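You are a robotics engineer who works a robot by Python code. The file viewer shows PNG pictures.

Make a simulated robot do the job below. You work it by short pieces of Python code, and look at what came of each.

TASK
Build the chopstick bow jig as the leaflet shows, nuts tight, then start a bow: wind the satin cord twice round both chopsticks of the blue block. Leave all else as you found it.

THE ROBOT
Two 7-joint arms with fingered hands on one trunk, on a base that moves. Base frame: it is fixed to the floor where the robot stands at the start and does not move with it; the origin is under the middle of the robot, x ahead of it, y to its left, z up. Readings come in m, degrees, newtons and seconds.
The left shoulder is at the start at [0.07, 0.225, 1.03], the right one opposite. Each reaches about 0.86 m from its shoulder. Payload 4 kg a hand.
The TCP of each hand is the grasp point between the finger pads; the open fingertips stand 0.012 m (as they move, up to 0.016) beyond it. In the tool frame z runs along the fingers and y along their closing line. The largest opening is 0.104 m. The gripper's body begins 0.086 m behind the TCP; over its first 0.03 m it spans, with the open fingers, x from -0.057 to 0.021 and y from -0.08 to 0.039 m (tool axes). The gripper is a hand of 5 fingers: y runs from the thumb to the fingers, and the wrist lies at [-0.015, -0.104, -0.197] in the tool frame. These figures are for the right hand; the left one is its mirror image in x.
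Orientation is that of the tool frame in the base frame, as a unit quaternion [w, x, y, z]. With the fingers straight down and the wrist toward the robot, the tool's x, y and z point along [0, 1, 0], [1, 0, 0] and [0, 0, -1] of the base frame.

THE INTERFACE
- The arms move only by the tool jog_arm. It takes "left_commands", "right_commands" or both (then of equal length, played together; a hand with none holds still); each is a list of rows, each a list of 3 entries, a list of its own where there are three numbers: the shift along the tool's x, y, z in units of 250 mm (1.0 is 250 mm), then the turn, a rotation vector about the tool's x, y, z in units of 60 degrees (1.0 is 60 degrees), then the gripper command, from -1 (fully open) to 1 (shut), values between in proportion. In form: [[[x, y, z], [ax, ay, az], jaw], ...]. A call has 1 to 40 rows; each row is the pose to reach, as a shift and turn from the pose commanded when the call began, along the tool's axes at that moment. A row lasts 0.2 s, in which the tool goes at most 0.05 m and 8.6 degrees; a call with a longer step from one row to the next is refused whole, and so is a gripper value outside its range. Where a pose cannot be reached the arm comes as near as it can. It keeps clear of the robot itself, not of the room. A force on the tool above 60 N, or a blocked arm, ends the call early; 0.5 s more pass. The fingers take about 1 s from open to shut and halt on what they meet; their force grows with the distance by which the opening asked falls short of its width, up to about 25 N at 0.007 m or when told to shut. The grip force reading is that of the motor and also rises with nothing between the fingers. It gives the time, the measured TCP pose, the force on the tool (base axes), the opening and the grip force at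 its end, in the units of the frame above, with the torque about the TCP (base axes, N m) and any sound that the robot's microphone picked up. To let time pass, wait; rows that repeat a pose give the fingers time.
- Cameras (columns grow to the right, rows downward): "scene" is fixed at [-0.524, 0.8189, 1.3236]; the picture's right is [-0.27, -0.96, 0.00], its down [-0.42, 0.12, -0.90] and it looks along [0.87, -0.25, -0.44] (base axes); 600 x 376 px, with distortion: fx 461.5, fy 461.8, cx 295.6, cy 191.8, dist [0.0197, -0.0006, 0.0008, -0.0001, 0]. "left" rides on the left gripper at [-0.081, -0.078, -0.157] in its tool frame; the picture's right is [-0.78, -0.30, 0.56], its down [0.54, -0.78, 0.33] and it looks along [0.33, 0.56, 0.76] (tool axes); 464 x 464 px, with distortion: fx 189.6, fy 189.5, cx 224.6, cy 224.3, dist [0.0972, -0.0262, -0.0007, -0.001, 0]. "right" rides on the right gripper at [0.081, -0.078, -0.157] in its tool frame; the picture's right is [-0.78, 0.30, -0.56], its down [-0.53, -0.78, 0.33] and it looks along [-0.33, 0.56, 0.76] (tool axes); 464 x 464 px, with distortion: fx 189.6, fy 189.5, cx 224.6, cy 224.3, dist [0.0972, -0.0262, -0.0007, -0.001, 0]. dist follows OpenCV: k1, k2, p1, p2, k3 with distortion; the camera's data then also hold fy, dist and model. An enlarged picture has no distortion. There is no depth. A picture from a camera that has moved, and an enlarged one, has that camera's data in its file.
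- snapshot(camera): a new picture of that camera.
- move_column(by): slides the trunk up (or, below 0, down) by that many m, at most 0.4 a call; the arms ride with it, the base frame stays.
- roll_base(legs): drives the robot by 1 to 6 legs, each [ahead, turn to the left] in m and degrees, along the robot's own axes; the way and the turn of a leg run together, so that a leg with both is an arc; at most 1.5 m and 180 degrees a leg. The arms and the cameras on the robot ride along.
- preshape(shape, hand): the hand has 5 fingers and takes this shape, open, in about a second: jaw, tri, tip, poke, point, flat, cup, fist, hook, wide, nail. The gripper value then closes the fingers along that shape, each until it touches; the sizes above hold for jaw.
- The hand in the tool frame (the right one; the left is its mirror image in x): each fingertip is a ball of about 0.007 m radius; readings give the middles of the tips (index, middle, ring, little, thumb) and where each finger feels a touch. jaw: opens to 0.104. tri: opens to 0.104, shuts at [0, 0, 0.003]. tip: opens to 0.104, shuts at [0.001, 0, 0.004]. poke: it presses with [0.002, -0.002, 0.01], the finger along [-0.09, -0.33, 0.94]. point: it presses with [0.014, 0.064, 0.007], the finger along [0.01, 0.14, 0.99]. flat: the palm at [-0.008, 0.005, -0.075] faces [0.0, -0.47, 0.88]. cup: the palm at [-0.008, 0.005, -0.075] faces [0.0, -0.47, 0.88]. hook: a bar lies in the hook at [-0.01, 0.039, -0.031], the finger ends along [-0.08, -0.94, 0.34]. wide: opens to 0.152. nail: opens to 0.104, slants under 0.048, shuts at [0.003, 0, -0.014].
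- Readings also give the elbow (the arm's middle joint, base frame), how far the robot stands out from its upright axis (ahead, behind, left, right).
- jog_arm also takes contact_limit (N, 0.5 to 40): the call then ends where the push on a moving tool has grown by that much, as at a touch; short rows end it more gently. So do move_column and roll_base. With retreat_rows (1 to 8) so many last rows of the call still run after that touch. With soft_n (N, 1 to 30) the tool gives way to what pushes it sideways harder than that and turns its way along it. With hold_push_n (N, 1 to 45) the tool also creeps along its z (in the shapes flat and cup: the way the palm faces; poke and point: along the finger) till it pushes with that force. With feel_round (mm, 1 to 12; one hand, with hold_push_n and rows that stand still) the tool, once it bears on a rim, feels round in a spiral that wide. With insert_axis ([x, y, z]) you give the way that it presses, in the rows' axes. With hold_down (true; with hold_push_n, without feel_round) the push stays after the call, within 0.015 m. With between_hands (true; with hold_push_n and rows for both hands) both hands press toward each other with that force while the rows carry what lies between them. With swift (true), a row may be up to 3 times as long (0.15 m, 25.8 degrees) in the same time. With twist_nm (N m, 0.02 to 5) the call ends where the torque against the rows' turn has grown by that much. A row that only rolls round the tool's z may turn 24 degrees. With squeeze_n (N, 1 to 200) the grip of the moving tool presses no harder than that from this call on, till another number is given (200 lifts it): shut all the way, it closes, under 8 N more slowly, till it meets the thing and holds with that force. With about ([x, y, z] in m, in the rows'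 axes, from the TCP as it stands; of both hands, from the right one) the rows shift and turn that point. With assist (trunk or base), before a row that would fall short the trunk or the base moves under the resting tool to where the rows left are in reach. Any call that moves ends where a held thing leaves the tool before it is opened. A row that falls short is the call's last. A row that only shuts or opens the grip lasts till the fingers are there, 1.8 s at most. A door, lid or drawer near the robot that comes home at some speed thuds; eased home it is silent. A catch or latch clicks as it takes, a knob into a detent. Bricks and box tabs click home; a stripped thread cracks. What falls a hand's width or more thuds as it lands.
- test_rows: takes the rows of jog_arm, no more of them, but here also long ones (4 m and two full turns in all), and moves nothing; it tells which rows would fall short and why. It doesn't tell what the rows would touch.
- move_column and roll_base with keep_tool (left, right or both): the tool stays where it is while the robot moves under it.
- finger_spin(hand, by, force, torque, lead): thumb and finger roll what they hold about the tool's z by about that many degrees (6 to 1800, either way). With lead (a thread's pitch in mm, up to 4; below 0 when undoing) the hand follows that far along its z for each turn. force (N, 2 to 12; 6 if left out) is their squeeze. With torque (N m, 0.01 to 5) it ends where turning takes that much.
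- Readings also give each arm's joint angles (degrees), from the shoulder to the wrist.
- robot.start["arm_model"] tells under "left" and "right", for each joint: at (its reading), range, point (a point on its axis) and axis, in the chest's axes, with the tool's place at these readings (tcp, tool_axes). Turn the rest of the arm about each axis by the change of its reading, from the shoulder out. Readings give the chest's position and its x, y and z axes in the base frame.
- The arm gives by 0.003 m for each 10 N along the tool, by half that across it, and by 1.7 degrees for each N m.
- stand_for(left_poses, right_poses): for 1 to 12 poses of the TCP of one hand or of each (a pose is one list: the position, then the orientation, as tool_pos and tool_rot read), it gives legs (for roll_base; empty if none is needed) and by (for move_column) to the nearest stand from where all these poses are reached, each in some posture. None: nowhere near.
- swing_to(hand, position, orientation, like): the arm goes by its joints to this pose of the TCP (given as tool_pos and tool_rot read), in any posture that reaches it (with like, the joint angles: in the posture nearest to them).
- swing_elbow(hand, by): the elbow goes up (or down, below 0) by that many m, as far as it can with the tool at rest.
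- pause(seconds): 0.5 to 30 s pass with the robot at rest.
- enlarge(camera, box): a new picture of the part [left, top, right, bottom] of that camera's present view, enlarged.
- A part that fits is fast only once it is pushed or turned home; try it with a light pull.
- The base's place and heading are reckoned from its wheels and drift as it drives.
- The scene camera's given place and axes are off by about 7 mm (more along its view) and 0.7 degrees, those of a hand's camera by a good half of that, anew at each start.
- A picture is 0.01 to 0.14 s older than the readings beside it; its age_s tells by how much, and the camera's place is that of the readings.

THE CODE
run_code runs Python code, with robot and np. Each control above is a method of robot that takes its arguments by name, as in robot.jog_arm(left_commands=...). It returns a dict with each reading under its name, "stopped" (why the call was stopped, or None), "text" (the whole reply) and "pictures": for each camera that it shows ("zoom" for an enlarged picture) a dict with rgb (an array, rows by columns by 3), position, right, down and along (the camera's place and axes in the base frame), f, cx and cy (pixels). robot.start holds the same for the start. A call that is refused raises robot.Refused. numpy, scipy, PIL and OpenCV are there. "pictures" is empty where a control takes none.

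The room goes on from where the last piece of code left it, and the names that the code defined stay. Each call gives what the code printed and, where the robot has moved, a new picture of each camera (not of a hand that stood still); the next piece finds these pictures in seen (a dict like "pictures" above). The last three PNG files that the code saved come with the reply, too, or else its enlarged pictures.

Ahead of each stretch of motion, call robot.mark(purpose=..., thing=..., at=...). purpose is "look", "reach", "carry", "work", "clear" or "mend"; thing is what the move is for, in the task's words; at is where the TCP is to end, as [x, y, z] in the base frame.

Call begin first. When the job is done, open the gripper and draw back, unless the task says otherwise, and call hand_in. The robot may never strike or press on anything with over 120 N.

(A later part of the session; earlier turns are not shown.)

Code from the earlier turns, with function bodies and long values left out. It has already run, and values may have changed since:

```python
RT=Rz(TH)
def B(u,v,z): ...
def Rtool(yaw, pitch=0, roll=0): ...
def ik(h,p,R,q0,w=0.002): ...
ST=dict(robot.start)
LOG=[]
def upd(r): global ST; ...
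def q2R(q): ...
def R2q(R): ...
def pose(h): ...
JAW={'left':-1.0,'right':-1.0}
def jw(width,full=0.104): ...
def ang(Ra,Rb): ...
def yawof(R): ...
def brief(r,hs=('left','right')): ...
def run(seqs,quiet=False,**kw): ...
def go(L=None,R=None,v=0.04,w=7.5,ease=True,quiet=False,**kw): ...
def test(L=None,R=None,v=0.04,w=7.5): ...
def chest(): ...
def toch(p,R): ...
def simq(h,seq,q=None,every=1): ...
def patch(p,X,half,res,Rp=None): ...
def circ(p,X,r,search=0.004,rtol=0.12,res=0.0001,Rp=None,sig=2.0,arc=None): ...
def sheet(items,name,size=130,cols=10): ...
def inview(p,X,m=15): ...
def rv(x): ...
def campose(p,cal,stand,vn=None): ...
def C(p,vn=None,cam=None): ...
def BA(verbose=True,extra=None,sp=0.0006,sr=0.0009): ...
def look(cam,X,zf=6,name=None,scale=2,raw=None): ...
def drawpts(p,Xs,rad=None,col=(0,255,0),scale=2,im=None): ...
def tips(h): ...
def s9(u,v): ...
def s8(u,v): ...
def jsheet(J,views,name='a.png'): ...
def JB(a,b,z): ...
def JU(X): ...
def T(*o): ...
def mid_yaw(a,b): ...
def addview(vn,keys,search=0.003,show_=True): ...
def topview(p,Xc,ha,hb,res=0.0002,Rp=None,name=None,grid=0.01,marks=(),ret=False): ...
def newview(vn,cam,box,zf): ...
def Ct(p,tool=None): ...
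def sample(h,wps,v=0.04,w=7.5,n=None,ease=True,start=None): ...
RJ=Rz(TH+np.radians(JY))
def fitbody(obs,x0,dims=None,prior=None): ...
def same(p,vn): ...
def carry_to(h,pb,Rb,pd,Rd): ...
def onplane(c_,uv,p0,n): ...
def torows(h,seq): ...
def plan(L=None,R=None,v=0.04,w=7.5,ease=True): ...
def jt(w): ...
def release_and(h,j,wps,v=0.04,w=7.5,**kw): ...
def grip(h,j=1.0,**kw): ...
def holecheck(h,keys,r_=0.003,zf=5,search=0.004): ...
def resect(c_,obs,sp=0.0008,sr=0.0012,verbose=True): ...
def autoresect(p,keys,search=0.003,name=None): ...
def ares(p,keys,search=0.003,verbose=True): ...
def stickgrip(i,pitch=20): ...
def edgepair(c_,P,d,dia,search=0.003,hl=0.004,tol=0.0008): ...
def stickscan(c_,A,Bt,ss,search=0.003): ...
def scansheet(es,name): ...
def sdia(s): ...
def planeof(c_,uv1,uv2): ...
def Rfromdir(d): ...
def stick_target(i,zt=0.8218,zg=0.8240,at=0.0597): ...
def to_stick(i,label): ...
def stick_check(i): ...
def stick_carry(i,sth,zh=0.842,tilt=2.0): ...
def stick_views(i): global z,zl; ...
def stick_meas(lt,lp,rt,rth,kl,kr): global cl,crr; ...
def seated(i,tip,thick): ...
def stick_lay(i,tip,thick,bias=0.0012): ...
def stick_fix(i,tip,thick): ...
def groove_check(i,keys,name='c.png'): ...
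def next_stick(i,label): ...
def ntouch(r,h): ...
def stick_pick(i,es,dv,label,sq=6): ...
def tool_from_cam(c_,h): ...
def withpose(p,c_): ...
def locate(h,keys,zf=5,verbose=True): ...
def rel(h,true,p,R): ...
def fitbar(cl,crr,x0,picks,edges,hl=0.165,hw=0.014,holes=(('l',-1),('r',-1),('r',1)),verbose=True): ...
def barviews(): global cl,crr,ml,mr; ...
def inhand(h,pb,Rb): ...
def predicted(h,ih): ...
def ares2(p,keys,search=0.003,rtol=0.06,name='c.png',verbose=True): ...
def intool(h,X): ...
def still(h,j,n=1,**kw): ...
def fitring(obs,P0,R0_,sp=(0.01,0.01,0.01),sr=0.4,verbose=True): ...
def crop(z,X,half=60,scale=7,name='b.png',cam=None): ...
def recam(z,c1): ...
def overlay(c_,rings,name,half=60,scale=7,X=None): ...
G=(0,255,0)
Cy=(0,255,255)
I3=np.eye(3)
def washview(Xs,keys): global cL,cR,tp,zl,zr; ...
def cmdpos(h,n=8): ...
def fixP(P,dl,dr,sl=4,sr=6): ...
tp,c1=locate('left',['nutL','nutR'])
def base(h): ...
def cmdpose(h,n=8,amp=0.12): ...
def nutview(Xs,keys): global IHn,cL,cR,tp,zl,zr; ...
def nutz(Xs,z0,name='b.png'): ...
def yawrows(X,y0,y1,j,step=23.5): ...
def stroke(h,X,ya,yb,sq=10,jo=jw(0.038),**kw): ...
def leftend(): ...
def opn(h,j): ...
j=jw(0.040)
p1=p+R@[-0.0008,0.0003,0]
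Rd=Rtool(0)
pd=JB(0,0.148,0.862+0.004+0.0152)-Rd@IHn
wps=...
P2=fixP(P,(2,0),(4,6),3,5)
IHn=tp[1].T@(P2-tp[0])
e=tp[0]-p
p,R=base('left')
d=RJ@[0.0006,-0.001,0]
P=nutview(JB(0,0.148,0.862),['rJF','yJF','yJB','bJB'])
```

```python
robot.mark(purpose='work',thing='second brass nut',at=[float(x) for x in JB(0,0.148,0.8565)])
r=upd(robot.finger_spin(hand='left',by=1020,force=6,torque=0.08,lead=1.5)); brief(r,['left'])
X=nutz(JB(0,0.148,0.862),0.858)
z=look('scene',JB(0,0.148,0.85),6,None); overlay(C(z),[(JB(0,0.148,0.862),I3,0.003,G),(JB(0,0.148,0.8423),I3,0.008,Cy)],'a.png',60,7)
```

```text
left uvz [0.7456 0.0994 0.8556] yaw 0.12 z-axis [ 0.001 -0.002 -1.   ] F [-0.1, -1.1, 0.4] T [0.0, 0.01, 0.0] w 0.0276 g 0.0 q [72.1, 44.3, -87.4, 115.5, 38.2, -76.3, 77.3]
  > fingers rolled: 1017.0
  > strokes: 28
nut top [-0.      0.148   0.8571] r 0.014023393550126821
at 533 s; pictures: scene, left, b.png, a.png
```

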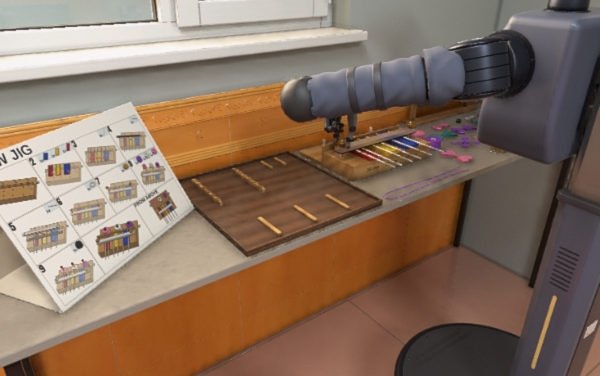

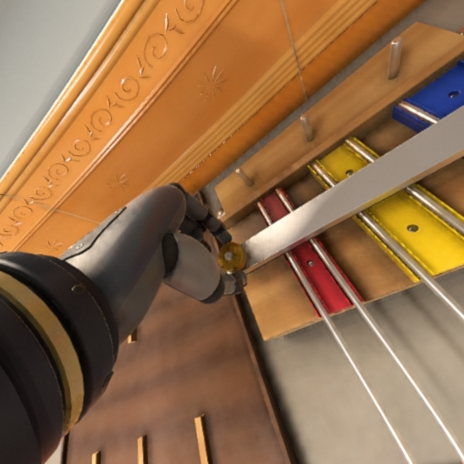

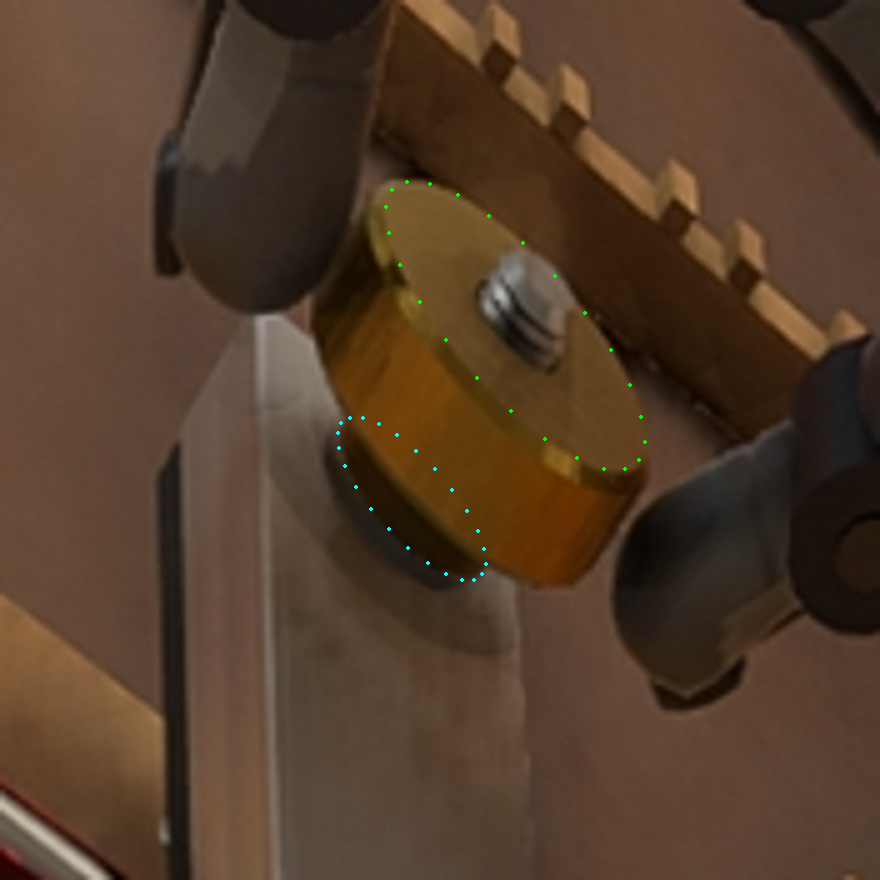

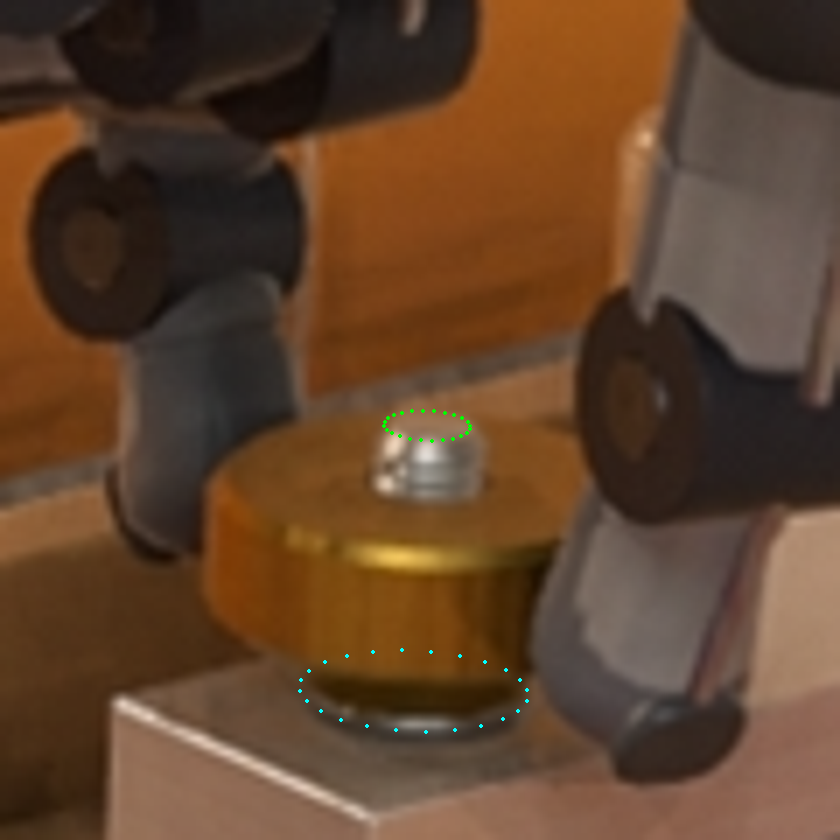

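```python
XsL=JB(0,0.148,0.8560); p,R=base('left'); print(JU(p),RJ.T@R[:,2])
r=run({'left':[(XsL,Rtool(0),JAW['left'] if JAW['left']<0.9 else jw(0.033)),(XsL,Rtool(0),1)]},squeeze_n=25)
r=run({'left':yawrows(XsL,0,-120,1,step=8)},twist_nm=0.25)
print('cmd yaw',yawof(base('left')[1]))
```

```text
[0.0017 0.1478 0.8561] [ 0.0004  0.0005 -1.    ]
left uvz [0.7435 0.1005 0.8546] yaw 0.12 z-axis [ 0.001 -0.002 -1.   ] F [-2.8, -0.8, -0.5] T [0.0, 0.0, 0.0] w 0.0219 g 24.6 q [71.9, 44.5, -87.4, 115.7, 37.9, -76.4, 77.5]
  > left_touch: [[-0.0008, 0.014, 0.004], -, -, -, [0.0005, -0.0149, 0.0029]]
  > left joints allow a turn about the tool's z of: [220.0, -110.0]
left uvz [0.7453 0.1008 0.8556] yaw -93.94 z-axis [-0.003 -0.004 -1.   ] F [0.3, -0.1, 1.6] T [-0.01, -0.04, 0.23] w 0.0203 g 24.2 q [74.8, 44.2, -85.0, 87.0, 111.4, -62.4, -60.4]
  > left_touch: [[-0.0003, 0.0154, 0.0034], -, -, -, [-0.0016, -0.0141, 0.0036]]
  > left joints allow a turn about the tool's z of: [130.0, -200.0]
  > stopped in row 13 (left hand): the torque grew by the amount asked; the commanded pose is now the measured one
STOPPED stopped in row 13 (left hand): the torque grew by the amount asked; the commanded pose is now the measured one
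cmd yaw -94.35118150683843
at 538 s; pictures: scene, left
```

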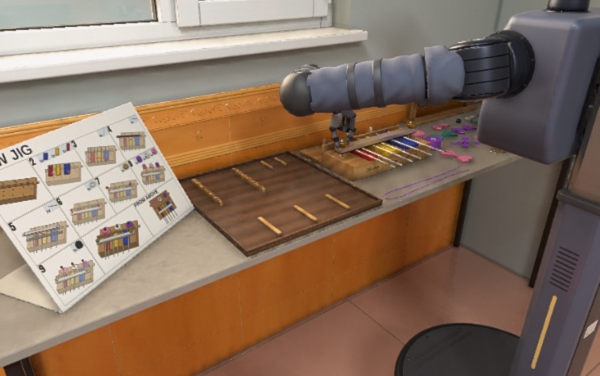

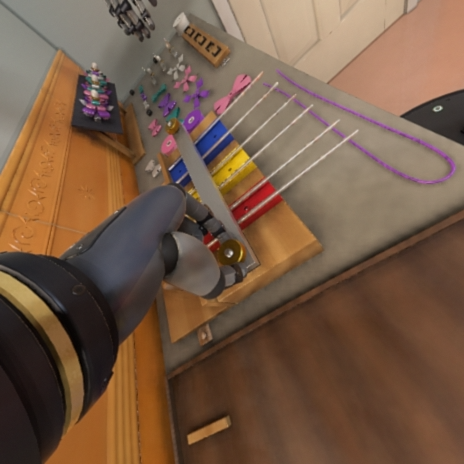

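```python
p,R=base('left'); y0=yawof(R)
r=run({'left':yawrows(p,y0,y0-16,1,step=3)},twist_nm=0.35)
X=nutz(JB(0,0.148,0.862),0.857)
```

```text
left uvz [0.7398 0.1023 0.8556] yaw -110.03 z-axis [-0.007 -0.002 -1.   ] F [-9.9, -0.3, -0.6] T [-0.04, 0.07, 0.26] w 0.0223 g 25.2 q [74.4, 39.5, -83.2, 79.9, 115.0, -73.8, -76.5]
  > left_touch: [[-0.0025, 0.014, 0.0036], -, -, -, [0.0011, -0.0137, 0.003]]
  > left joints allow a turn about the tool's z of: [110.0, -220.0]
nut top [0.0016 0.1475 0.8564] r 0.013621307436808429
at 539 s; pictures: scene, left, b.png
```

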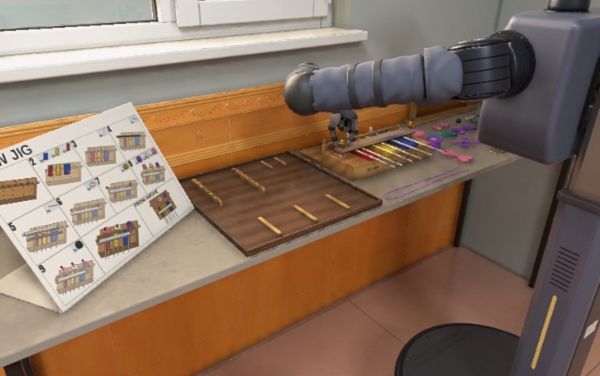

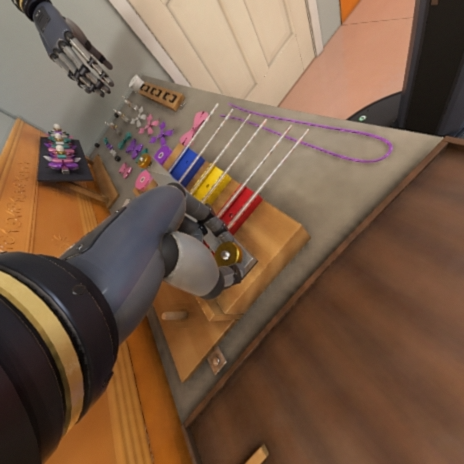

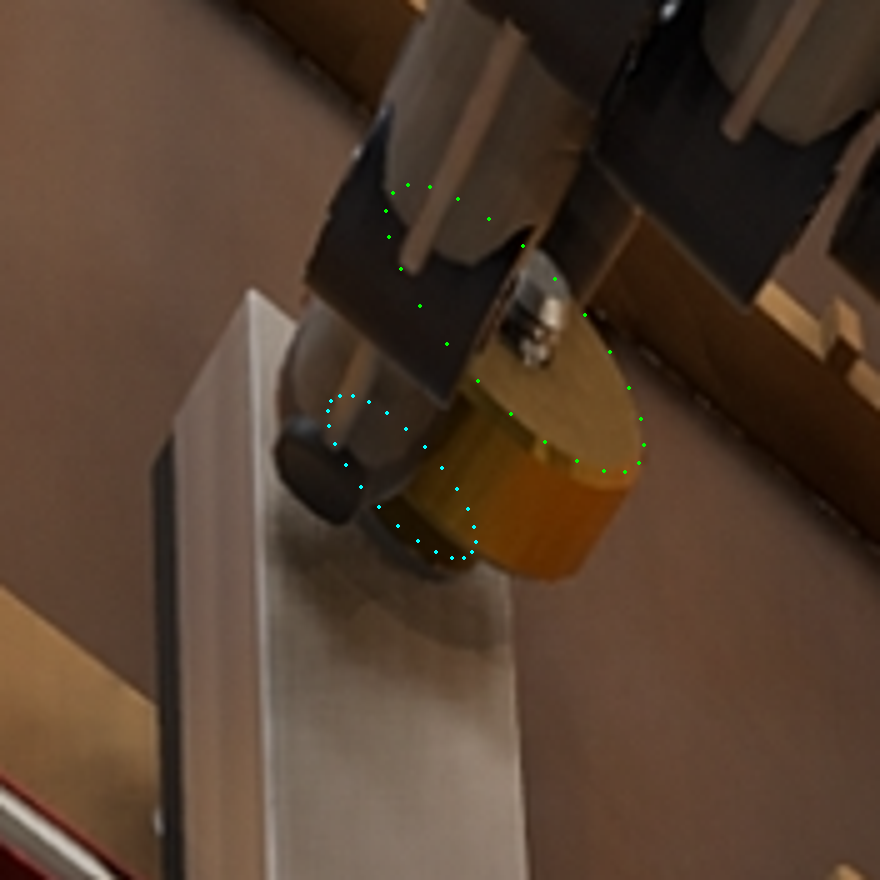

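```python
print(ST['left_fingertips'], ST['left_elbow'] if 'left_elbow' in ST else [k for k in ST if 'elbow' in k])
print(LOG[-2]['left_fingertips'], LOG[-3]['left_fingertips'])
print(LOG[-1]['text'])
z=look('left',JB(0,0.148,0.855),6,'a.png',2)
```

```text
[[-0.0027, 0.018, 0.0038], [0.0091, -0.0024, -0.0588], [0.0244, -0.0036, -0.0666], [0.0361, -0.005, -0.0702], [-0.0018, -0.0179, 0.0026]] [0.3888, 0.537, 1.0843]
[[-0.0006, 0.0186, 0.0035], [0.0085, -0.0031, -0.0588], [0.0244, -0.0036, -0.0666], [0.0361, -0.005, -0.0702], [-0.0026, -0.0173, 0.003]] [[-0.0013, 0.0178, 0.0039], [0.0087, -0.004, -0.0533], [0.0252, -0.0071, -0.0608], [0.036, -0.0067, -0.0665], [-0.0003, -0.0193, 0.0026]]
time_s: 539.1
left_tool_pos: [0.6662, 0.3376, 0.8556]
left_tool_rot: [0.002, 1.0, -0.009, -0.003]
left_ft_force: [-9.9, -0.3, -0.6]
left_wrist_torque: [-0.04, 0.07, 0.26]
left_width: 0.0223
left_grasp_force: 25.2
left_shape: tip
left_fingertips: [[-0.0027, 0.018, 0.0038], [0.0091, -0.0024, -0.0588], [0.0244, -0.0036, -0.0666], [0.0361, -0.005, -0.0702], [-0.0018, -0.0179, 0.0026]]
left_touch: [[-0.0025, 0.014, 0.0036], -, -, -, [0.0011, -0.0137, 0.003]]
left_joint angles: [74.4, 39.5, -83.2, 79.9, 115.0, -73.8, -76.5]
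left_elbow: [0.3888, 0.537, 1.0843]
right_tool_pos: [0.7755, -0.2317, 0.9207]
right_tool_rot: [-0.002, 0.011, 1.0, -0.003]
right_ft_force: [-0.5, 0.1, 0.4]
right_wrist_torque: [0.01, 0.0, -0.02]
right_width: 0.1037
right_grasp_force: 0.1
right_shape: jaw
right_fingertips: [[0.0069, 0.0583, 0.003], [-0.0111, 0.0588, 0.0041], [-0.0281, 0.0592, -0.0007], [-0.0441, 0.0567, -0.018], [-0.0002, -0.0593, 0.0028]]
right_joint angles: [53.4, 84.2, -56.2, 92.2, 120.5, -72.3, -69.2]
right_elbow: [0.5028, -0.4524, 1.1322]
left joints allow a turn about the tool's z of: [110.0, -220.0]
trunk travel left (down, up): [-0.649, 0.291]
robot x, y, heading: [0.2179, 0.0343, 19.0]
stands out: [0.633, 0.27, 0.491, 0.613]
chest position: [0.2146, 0.0332, 1.153]
chest axes: [[0.947, 0.3213, 0.0008], [-0.3213, 0.947, -0.0001], [-0.0007, -0.0002, 1.0]]
at 539 s; pictures: a.png
```

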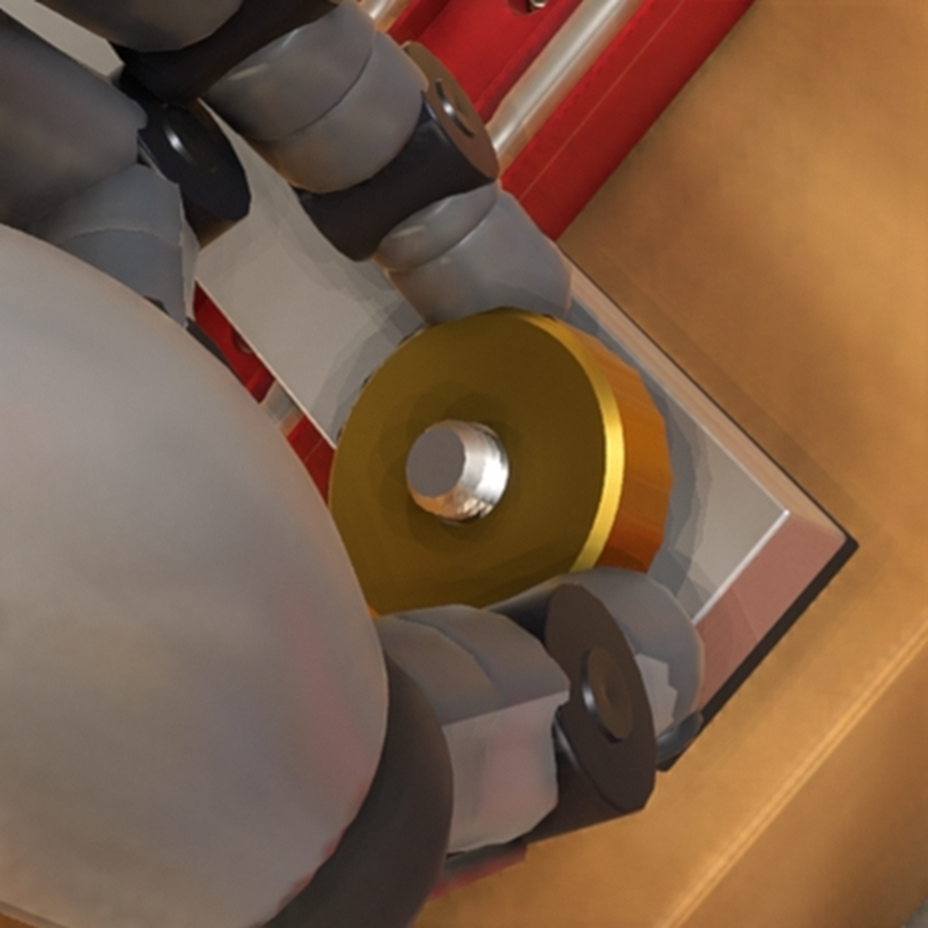

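```python
jo=jw(0.040); opn('left',jo)
p,R=base('left'); y0=yawof(R)
r=run({'left':[(XsL,Rtool(y0),jo)]+yawrows(XsL,y0,15,jo)},quiet=True)
r=upd(robot.preshape(shape='tri',hand='left')); JAW['left']=-1
zb=look('right',JB(0,0.148,0.85),6); zsb=look('scene',JB(0,0.148,0.85),6); zlb=look('left',JB(0,0.148,0.853),6,'a.png',2)
print(ST['left_fingertips'],JU(pose('left')[0]),JU(base('left')[0]))
c_=Ct(zlb); d=circ(c_,JB(0,0.148,0.8572),0.0138,search=0.003,rtol=0.02); print(intool('left',d['X']))
```

```text
[[-0.0086, 0.0574, 0.0033], [0.0101, 0.0518, 0.0037], [0.0246, -0.0071, -0.0559], [0.036, -0.0089, -0.0619], [-0.0008, -0.0593, 0.0018]] [-0.0015  0.1463  0.8566] [0.0017 0.1484 0.8564]
[ 0.0005  0.0008 -0.0006]
at 545 s; pictures: scene, left, a.png
```

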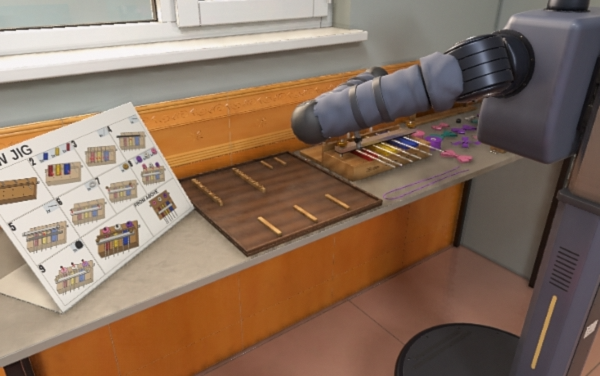

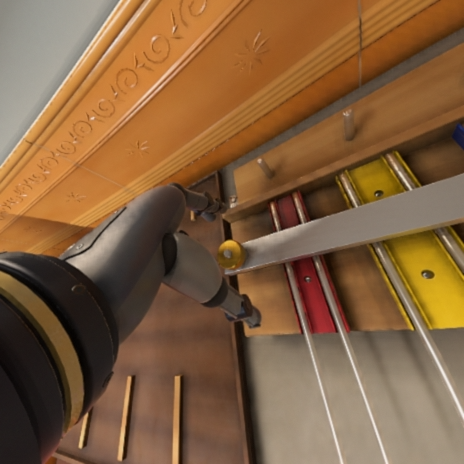

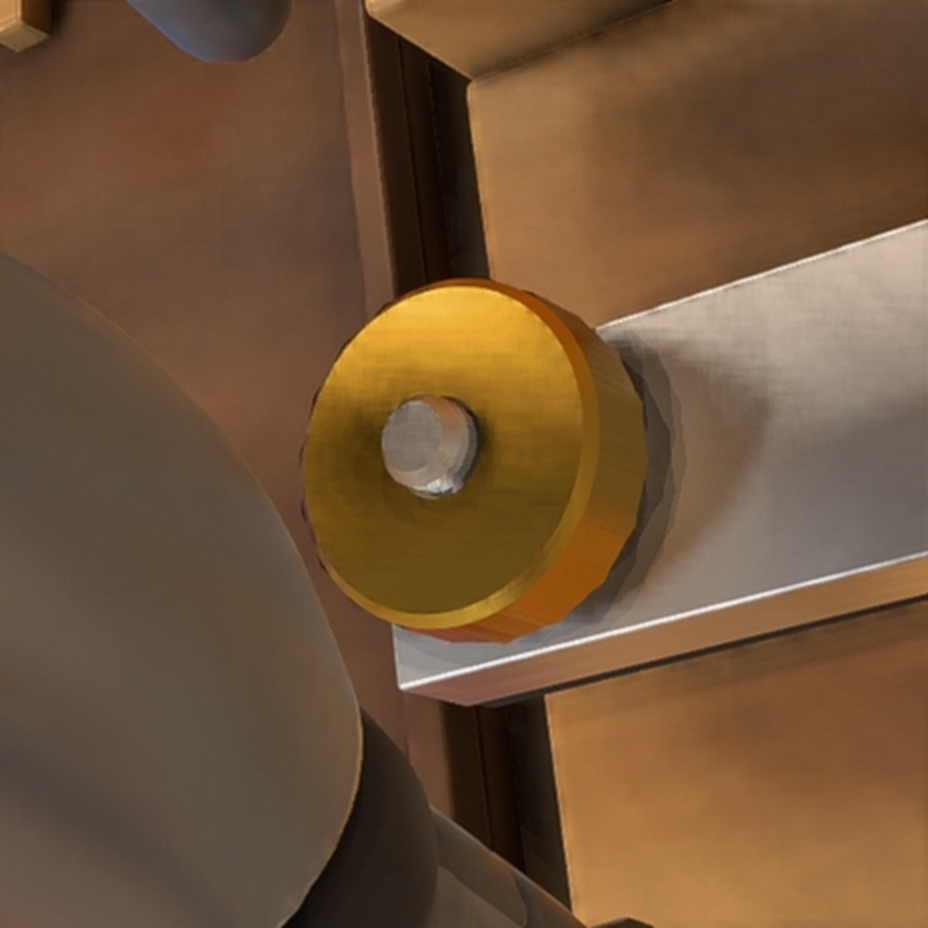

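```python
r=still('left',1,2,squeeze_n=25)
p,R=base('left'); y0=yawof(R)
def turn(h,p,R,deg,step=4,about=(0,0.001,0),**kw):
    n=int(np.ceil(abs(deg)/step)); rows=[[[0,0,0],[0,0,float(a/60)],1.0] for a in np.linspace(0,deg,n+1)[1:]]
    r=upd(robot.jog_arm(**{h+'_commands':rows},about=list(about),**kw)); JAW[h]=1; brief(r,[h]); return r
r=turn('left',p,R,20,twist_nm=0.6)
z=look('left',JB(0,0.148,0.853),6,'a.png',2)
```

```text
left uvz [0.7434 0.0993 0.8566] yaw 14.69 z-axis [-0.004 -0.001 -1.   ] F [0.3, 0.3, -0.2] T [0.02, -0.03, -0.06] w 0.0221 g 23.2 q [60.2, 38.4, -73.6, 114.5, 31.0, -93.2, 83.2]
  > left_mean force: [0.23, 0.36, 0.12]
  > left_touch: [[-0.0074, 0.014, 0.0036], [0.0075, 0.0136, 0.0026], -, -, [-0.0012, -0.0147, 0.0031]]
  > right_mean force: [0.14, -0.08, -0.13]
  > left joints allow a turn about the tool's z of: [240.0, -90.0]
left uvz [0.7446 0.1012 0.8546] yaw -4.62 z-axis [ 0.001  0.003 -1.   ] F [0.1, 2.1, 0.1] T [0.02, 0.03, 0.21] w 0.0183 g 25.3 q [61.8, 44.8, -74.7, 116.0, 36.5, -77.7, 66.1]
  > left_touch: [[-0.0072, 0.0126, 0.0034], [0.0071, 0.0115, 0.0037], -, -, [-0.0051, -0.0148, 0.0022]]
  > left joints allow a turn about the tool's z of: [220.0, -110.0]
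at 550 s; pictures: scene, left, a.png
```

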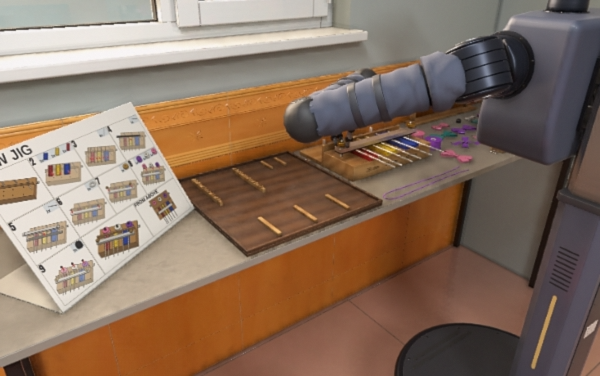

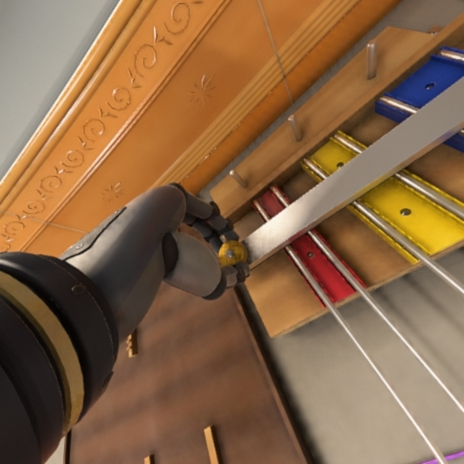

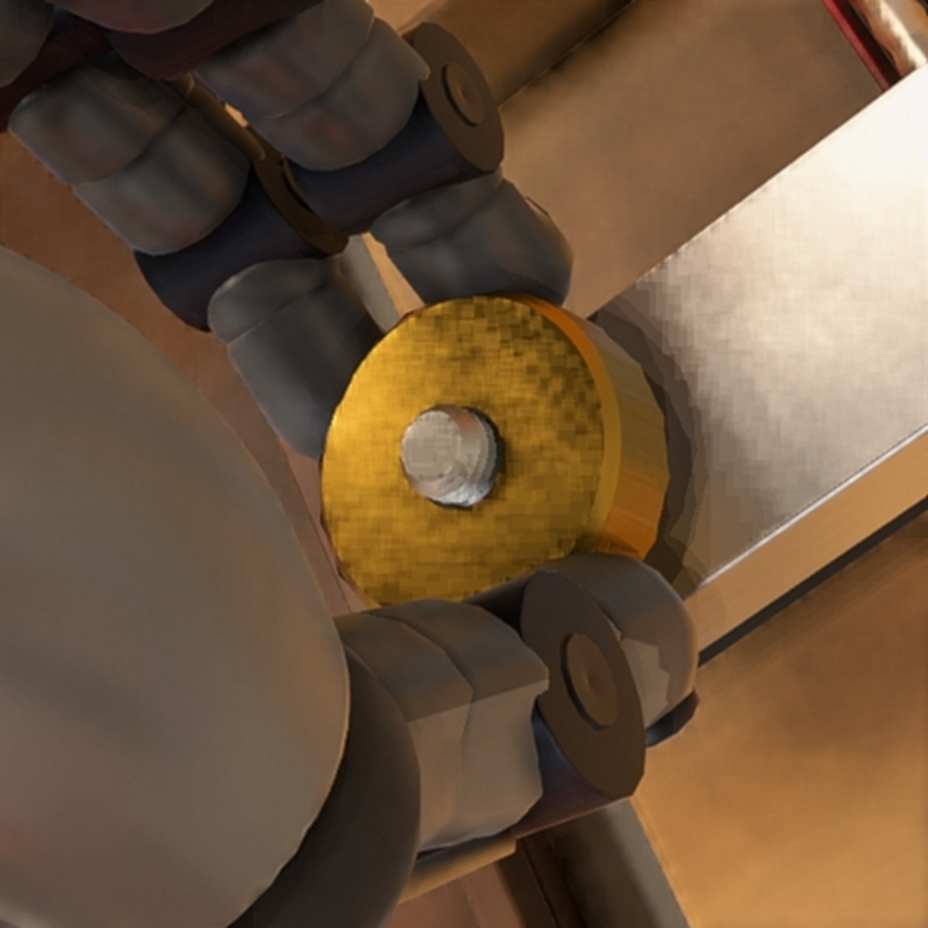

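```python
r=turn('left',p,R,20,twist_nm=0.4); print(ST['left_fingertips'])
z=look('left',JB(0,0.148,0.853),6,'a.png',2)
```

```text
left uvz [0.745  0.1007 0.8549] yaw -24.43 z-axis [ 0.005 -0.002 -1.   ] F [-2.6, -0.9, 0.4] T [0.02, 0.02, 0.46] w 0.0182 g 24.7 q [63.5, 49.6, -76.1, 113.9, 46.9, -62.2, 44.2]
  > left_touch: [[-0.0067, 0.0131, 0.0043], [0.0083, 0.0113, 0.0027], -, -, [-0.0039, -0.0157, 0.0034]]
  > left joints allow a turn about the tool's z of: [200.0, -130.0]
[[-0.0079, 0.0172, 0.0036], [0.0102, 0.014, 0.0033], [0.0253, -0.0035, -0.0646], [0.0364, -0.0054, -0.0716], [-0.0061, -0.0189, 0.003]]
at 552 s; pictures: scene, left, a.png
```

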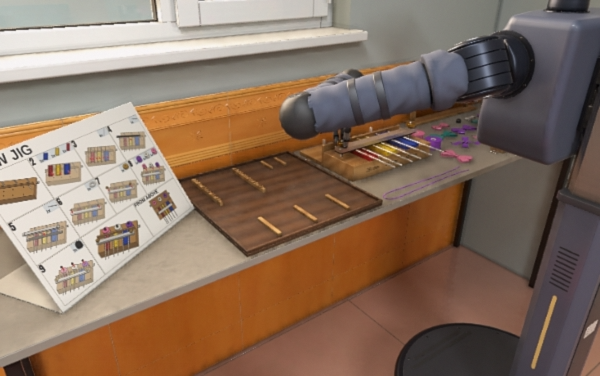

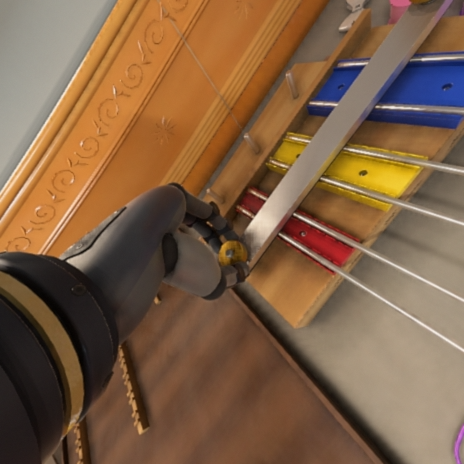

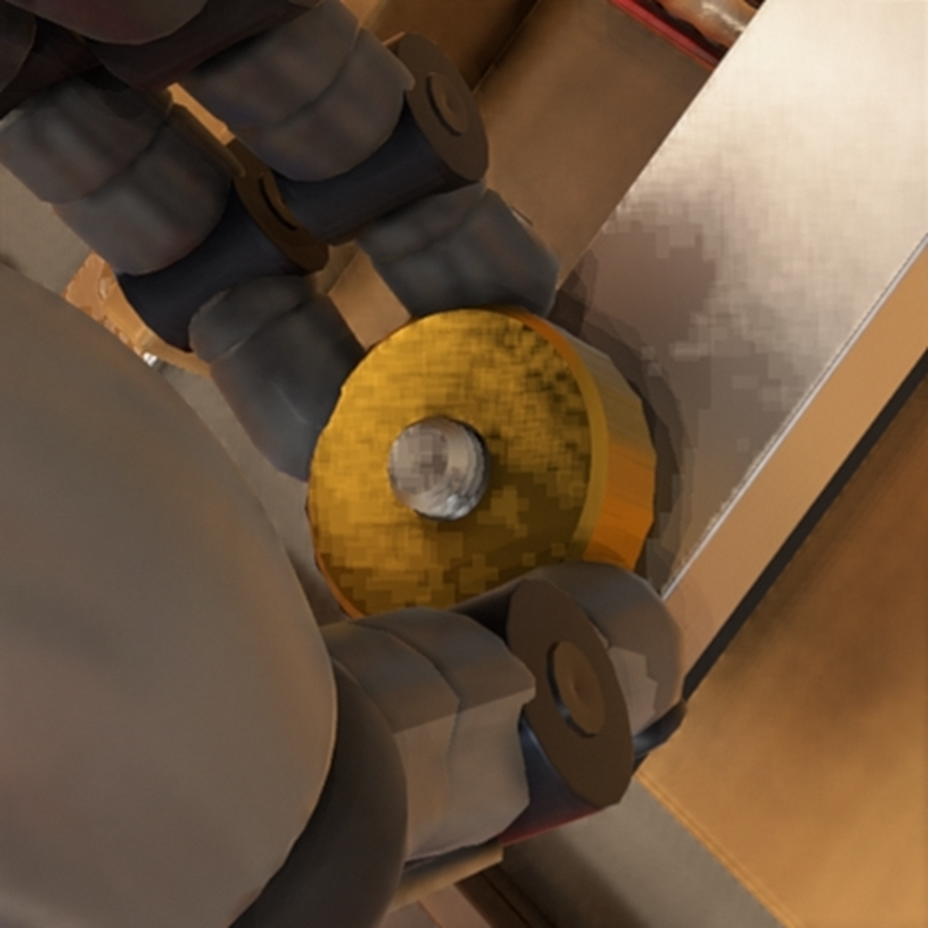

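```python
r=turn('left',p,R,16,twist_nm=0.25); print(ST['left_fingertips'])
z=look('left',JB(0,0.148,0.853),6,'a.png',2)
```

```text
left uvz [0.7505 0.1001 0.86  ] yaw -41.02 z-axis [ 0.008  0.    -1.   ] F [16.0, -0.4, 0.2] T [0.04, -0.04, 0.08] w 0.0056 g 24.9 q [65.8, 50.9, -76.7, 109.2, 61.6, -53.8, 19.9]
  > left_touch: [[-0.0077, 0.0093, 0.0049], -, -, -, -]
  > left joints allow a turn about the tool's z of: [180.0, -150.0]
[[-0.0098, 0.0126, 0.0047], [0.0089, 0.0102, 0.0039], [0.0253, -0.0035, -0.0646], [0.0364, -0.0054, -0.0716], [0.0099, 0.0053, -0.0057]]
at 553 s; pictures: scene, left, a.png
```

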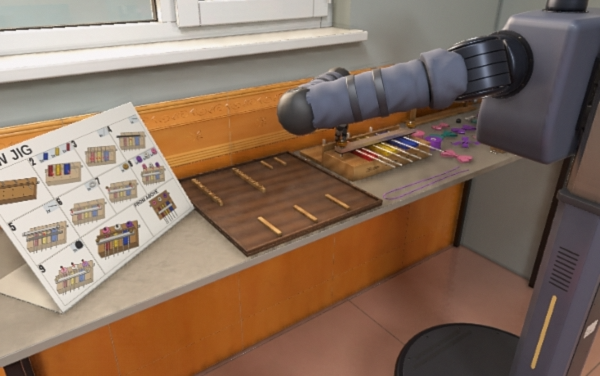

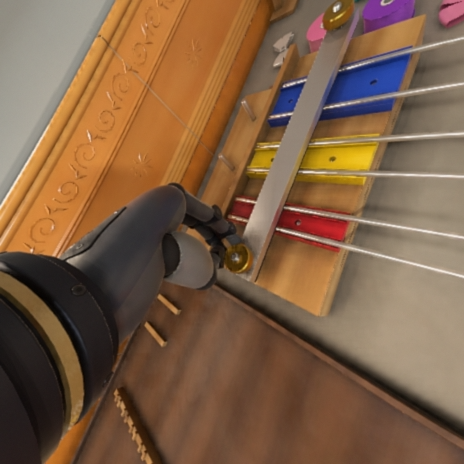

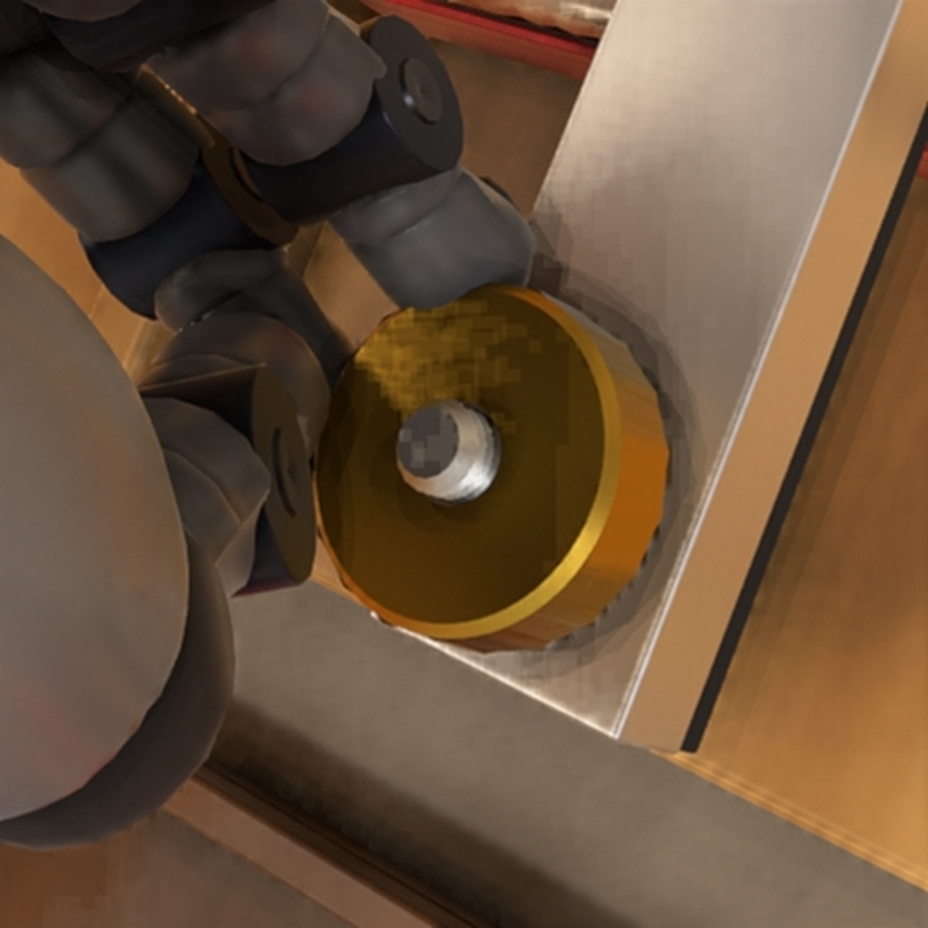

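```python
p,R=base('left'); j=jt(0.044); XsR=JB(0,-0.148,0.8562); Rd=Rtool(8)
robot.mark(purpose='reach',thing='right brass nut',at=[float(x) for x in XsR])
JAW['left']=jt(0.03)
wps=[(p+[0,0,0.012],R,j,0.006),(p+[0,0,0.035],R,j),(JB(-0.005,-0.02,0.90),Rtool(-15),j),(XsR+[0,0,0.03],Rd,j),(XsR+[0,0,0.016],Rd,j)]
r=go(L=wps,v=0.03)
print(ST['left_fingertips'])
zl=look('left',JB(0,-0.148,0.853),6,'a.png',2); d=circ(Ct(zl),JB(0,-0.148,0.8577),0.0138,search=0.004,rtol=0.02); print(intool('left',d['X']),JU(pose('left')[0]),JU(base('left')[0]))
z=look('scene',JB(0,0.03,0.84),5,'b.png',1.5)
```

```text
left uvz [ 0.7495 -0.1965  0.8733] yaw 8.07 z-axis [ 0.007 -0.002 -1.   ] F [-0.1, -0.1, 0.7] T [-0.03, 0.0, 0.03] w 0.0455 g 0.0 q [75.5, -9.4, -88.3, 75.6, 37.9, -92.1, 92.3]
  > left joints allow a turn about the tool's z of: [140.0, -30.0]
[[-0.0089, 0.0293, 0.0038], [0.0079, 0.0296, 0.0041], [0.025, -0.0071, -0.0551], [0.0372, -0.0076, -0.0631], [0.0, -0.03, 0.0023]]
[ 0.0003 -0.0008  0.0156] [-0.0003 -0.1486  0.8733] [-0.0001 -0.1482  0.8722]
at 556 s; pictures: scene, left, a.png, b.png
```

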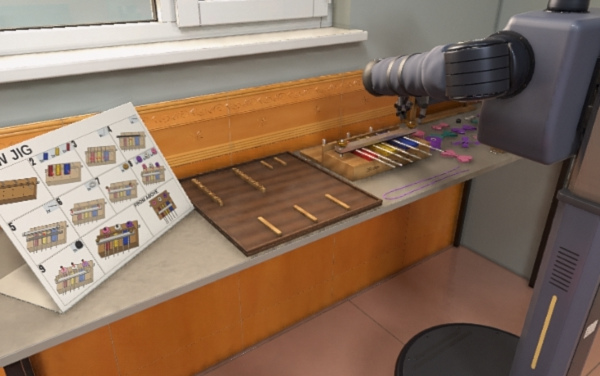

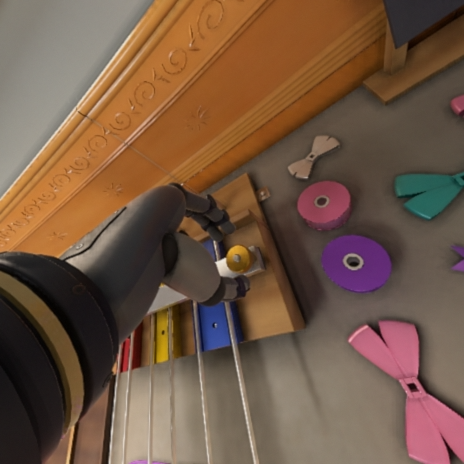

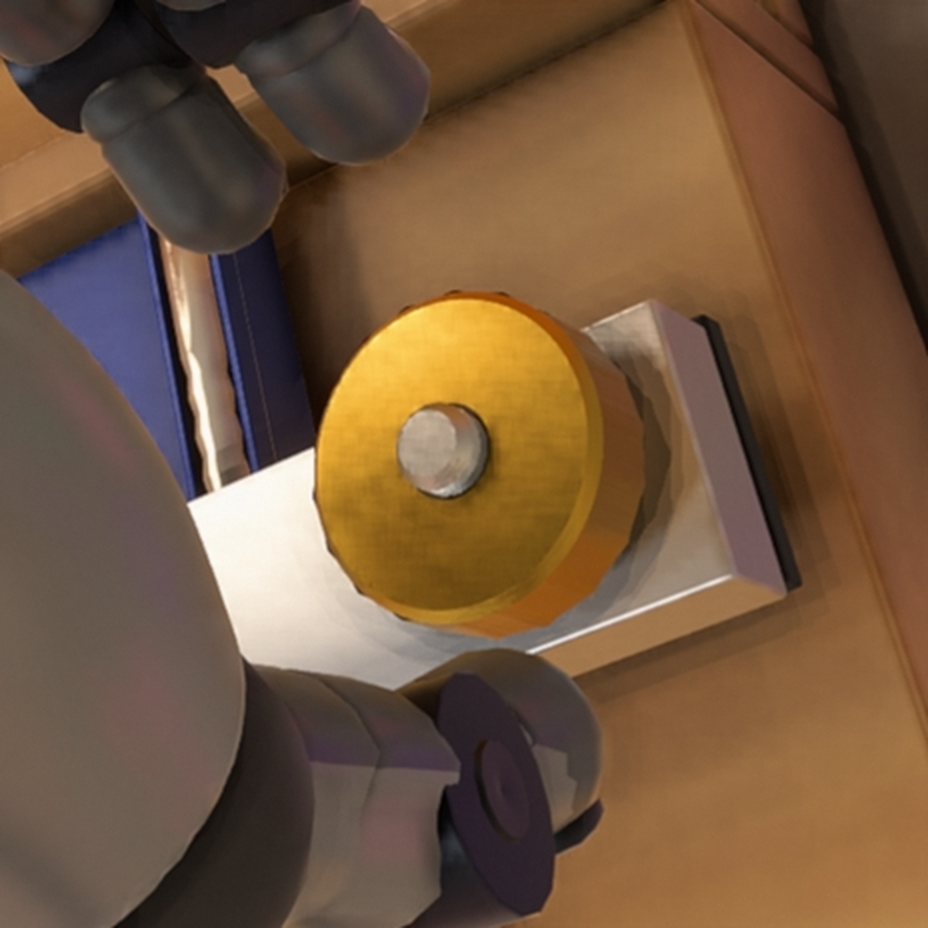

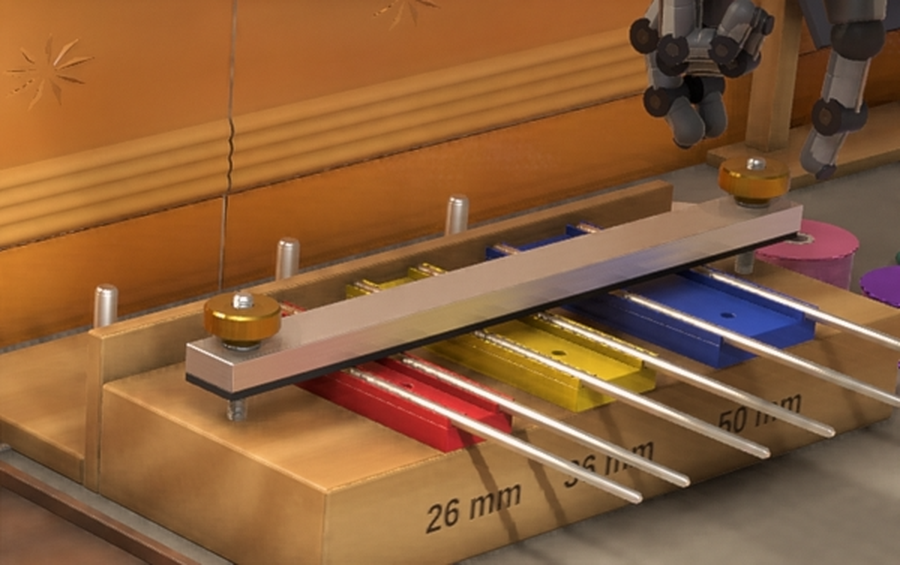

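```python
p,R=base('left'); X1=np.r_[p[:2],0.8552]+R@[0.0002,-0.0012,0]
r=go(L=[(X1,R,j)],v=0.006,contact_limit=3)
robot.mark(purpose='work',thing='right brass nut',at=[float(x) for x in X1])
r=still('left',1,2,squeeze_n=25)
r=turn('left',p,R,110,step=5,twist_nm=0.4); print(ST['left_fingertips'])
z=look('left',JB(0,-0.148,0.853),6,'a.png',2)
```

```text
left uvz [ 0.7471 -0.1972  0.8542] yaw 8.07 z-axis [ 0.006 -0.001 -1.   ] F [0.5, -0.2, -0.8] T [-0.01, -0.02, 0.01] w 0.0455 g 0.2 q [73.8, -9.4, -89.4, 75.3, 36.4, -91.0, 93.0]
  > left joints allow a turn about the tool's z of: [140.0, -20.0]
left uvz [ 0.7475 -0.197   0.8539] yaw 8.07 z-axis [ 0.006 -0.001 -1.   ] F [-1.5, -0.3, 0.1] T [0.02, -0.04, -0.02] w 0.0194 g 25.2 q [73.7, -9.3, -89.4, 75.3, 36.4, -91.0, 92.9]
  > left_mean force: [0.26, 0.06, -0.01]
  > left_touch: [[-0.0072, 0.0145, 0.004], [0.0075, 0.0137, 0.0025], -, -, [-0.0001, -0.0128, 0.0032]]
  > right_mean force: [0.18, -0.01, 0.15]
  > left joints allow a turn about the tool's z of: [140.0, -30.0]
left uvz [ 0.7491 -0.1952  0.855 ] yaw -101.55 z-axis [ 0.002 -0.007 -1.   ] F [1.6, 0.9, 0.6] T [0.03, -0.03, 0.2] w 0.0186 g 24.8 q [73.0, -1.5, -79.7, 56.9, 98.0, -63.7, -51.2]
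  > left_touch: [[-0.0072, 0.0139, 0.0042], [0.0067, 0.0143, 0.0041], -, -, [-0.0002, -0.0136, 0.0026]]
  > left joints allow a turn about the tool's z of: [30.0, -140.0]
[[-0.0109, 0.0172, 0.0043], [0.0072, 0.0169, 0.0041], [0.0246, -0.0035, -0.066], [0.0374, -0.0059, -0.07], [0.0002, -0.0176, 0.0037]]
at 565 s; pictures: scene, left, a.png
```

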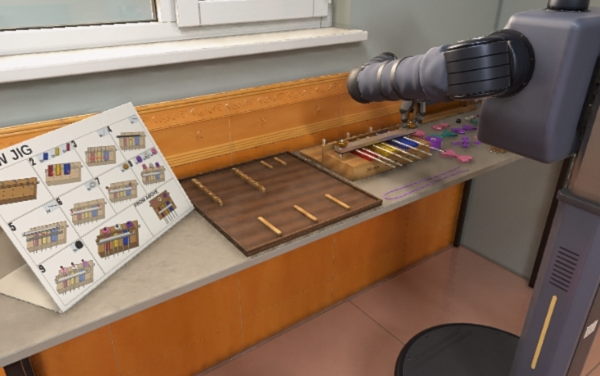

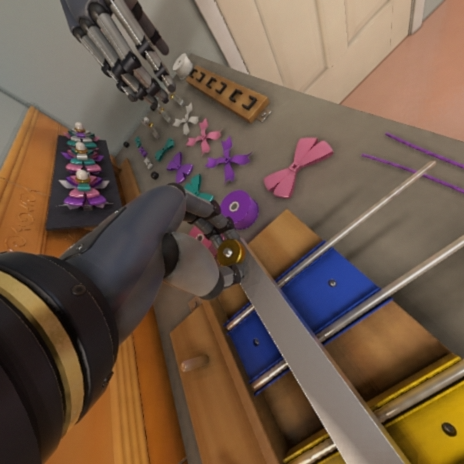

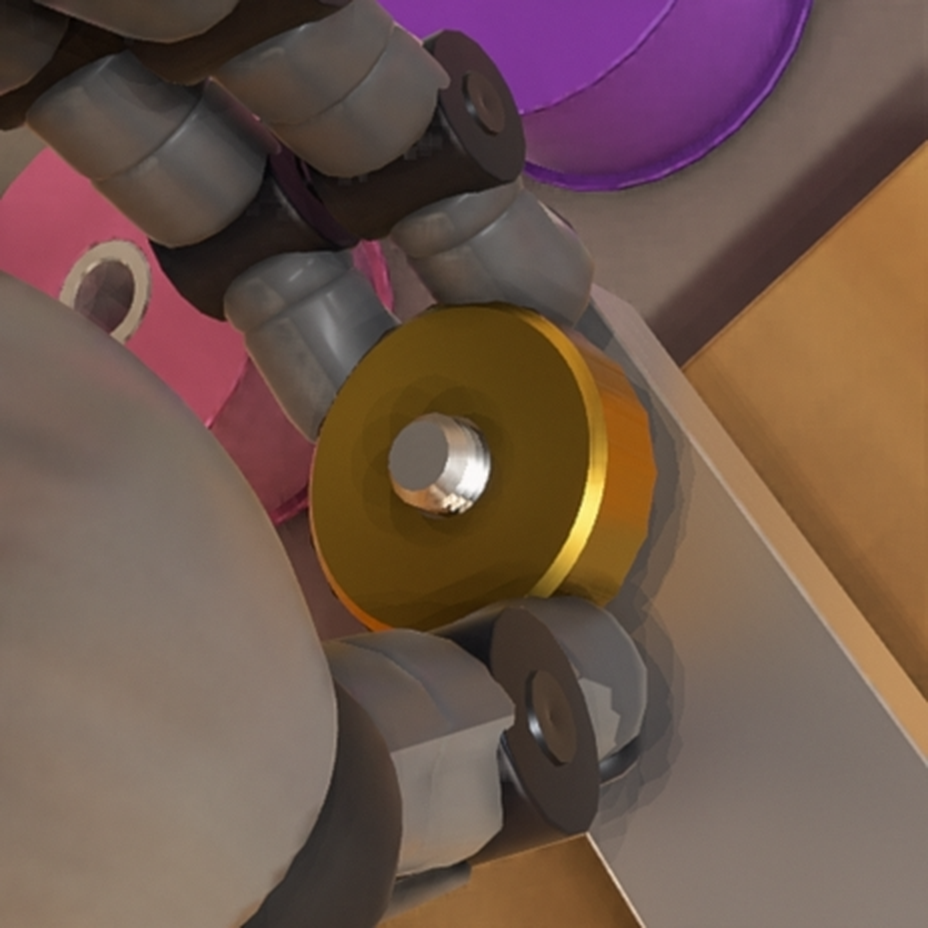

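```python
rows=[[[0,0,0],[0,0,float(a/60)],1.0] for a in np.linspace(0,24,9)[1:]]
t=robot.test_rows(left_commands=rows)['text']; print(t)
if 'every row' in t:
    r=turn('left',p,R,24,step=3,twist_nm=0.27); print(ST['left_fingertips'])
    z=look('left',JB(0,-0.148,0.853),6,'a.png',2)
```

```text
every row is in reach
left fingertips at the last pose, as now bent (base frame): [[0.758, 0.046, 0.852], [0.775, 0.041, 0.852], [0.797, 0.056, 0.922], [0.809, 0.054, 0.926], [0.778, 0.077, 0.853]]
left uvz [ 0.7493 -0.1956  0.855 ] yaw -125.80 z-axis [-0.    -0.004 -1.   ] F [1.5, -2.1, 0.5] T [0.01, -0.03, 0.22] w 0.0187 g 24.5 q [76.2, -13.6, -80.0, 31.9, 108.9, -80.5, -85.2]
  > left_touch: [[-0.0071, 0.0145, 0.0043], [0.0067, 0.0143, 0.0046], -, -, [0.0006, -0.0127, 0.0037]]
  > left joints allow a turn about the tool's z of: [0.0, -160.0]
[[-0.0096, 0.0183, 0.0042], [0.0092, 0.0171, 0.0042], [0.0246, -0.0035, -0.066], [0.0374, -0.0059, -0.07], [0.0002, -0.0176, 0.0037]]
at 567 s; pictures: scene, left, a.png
```

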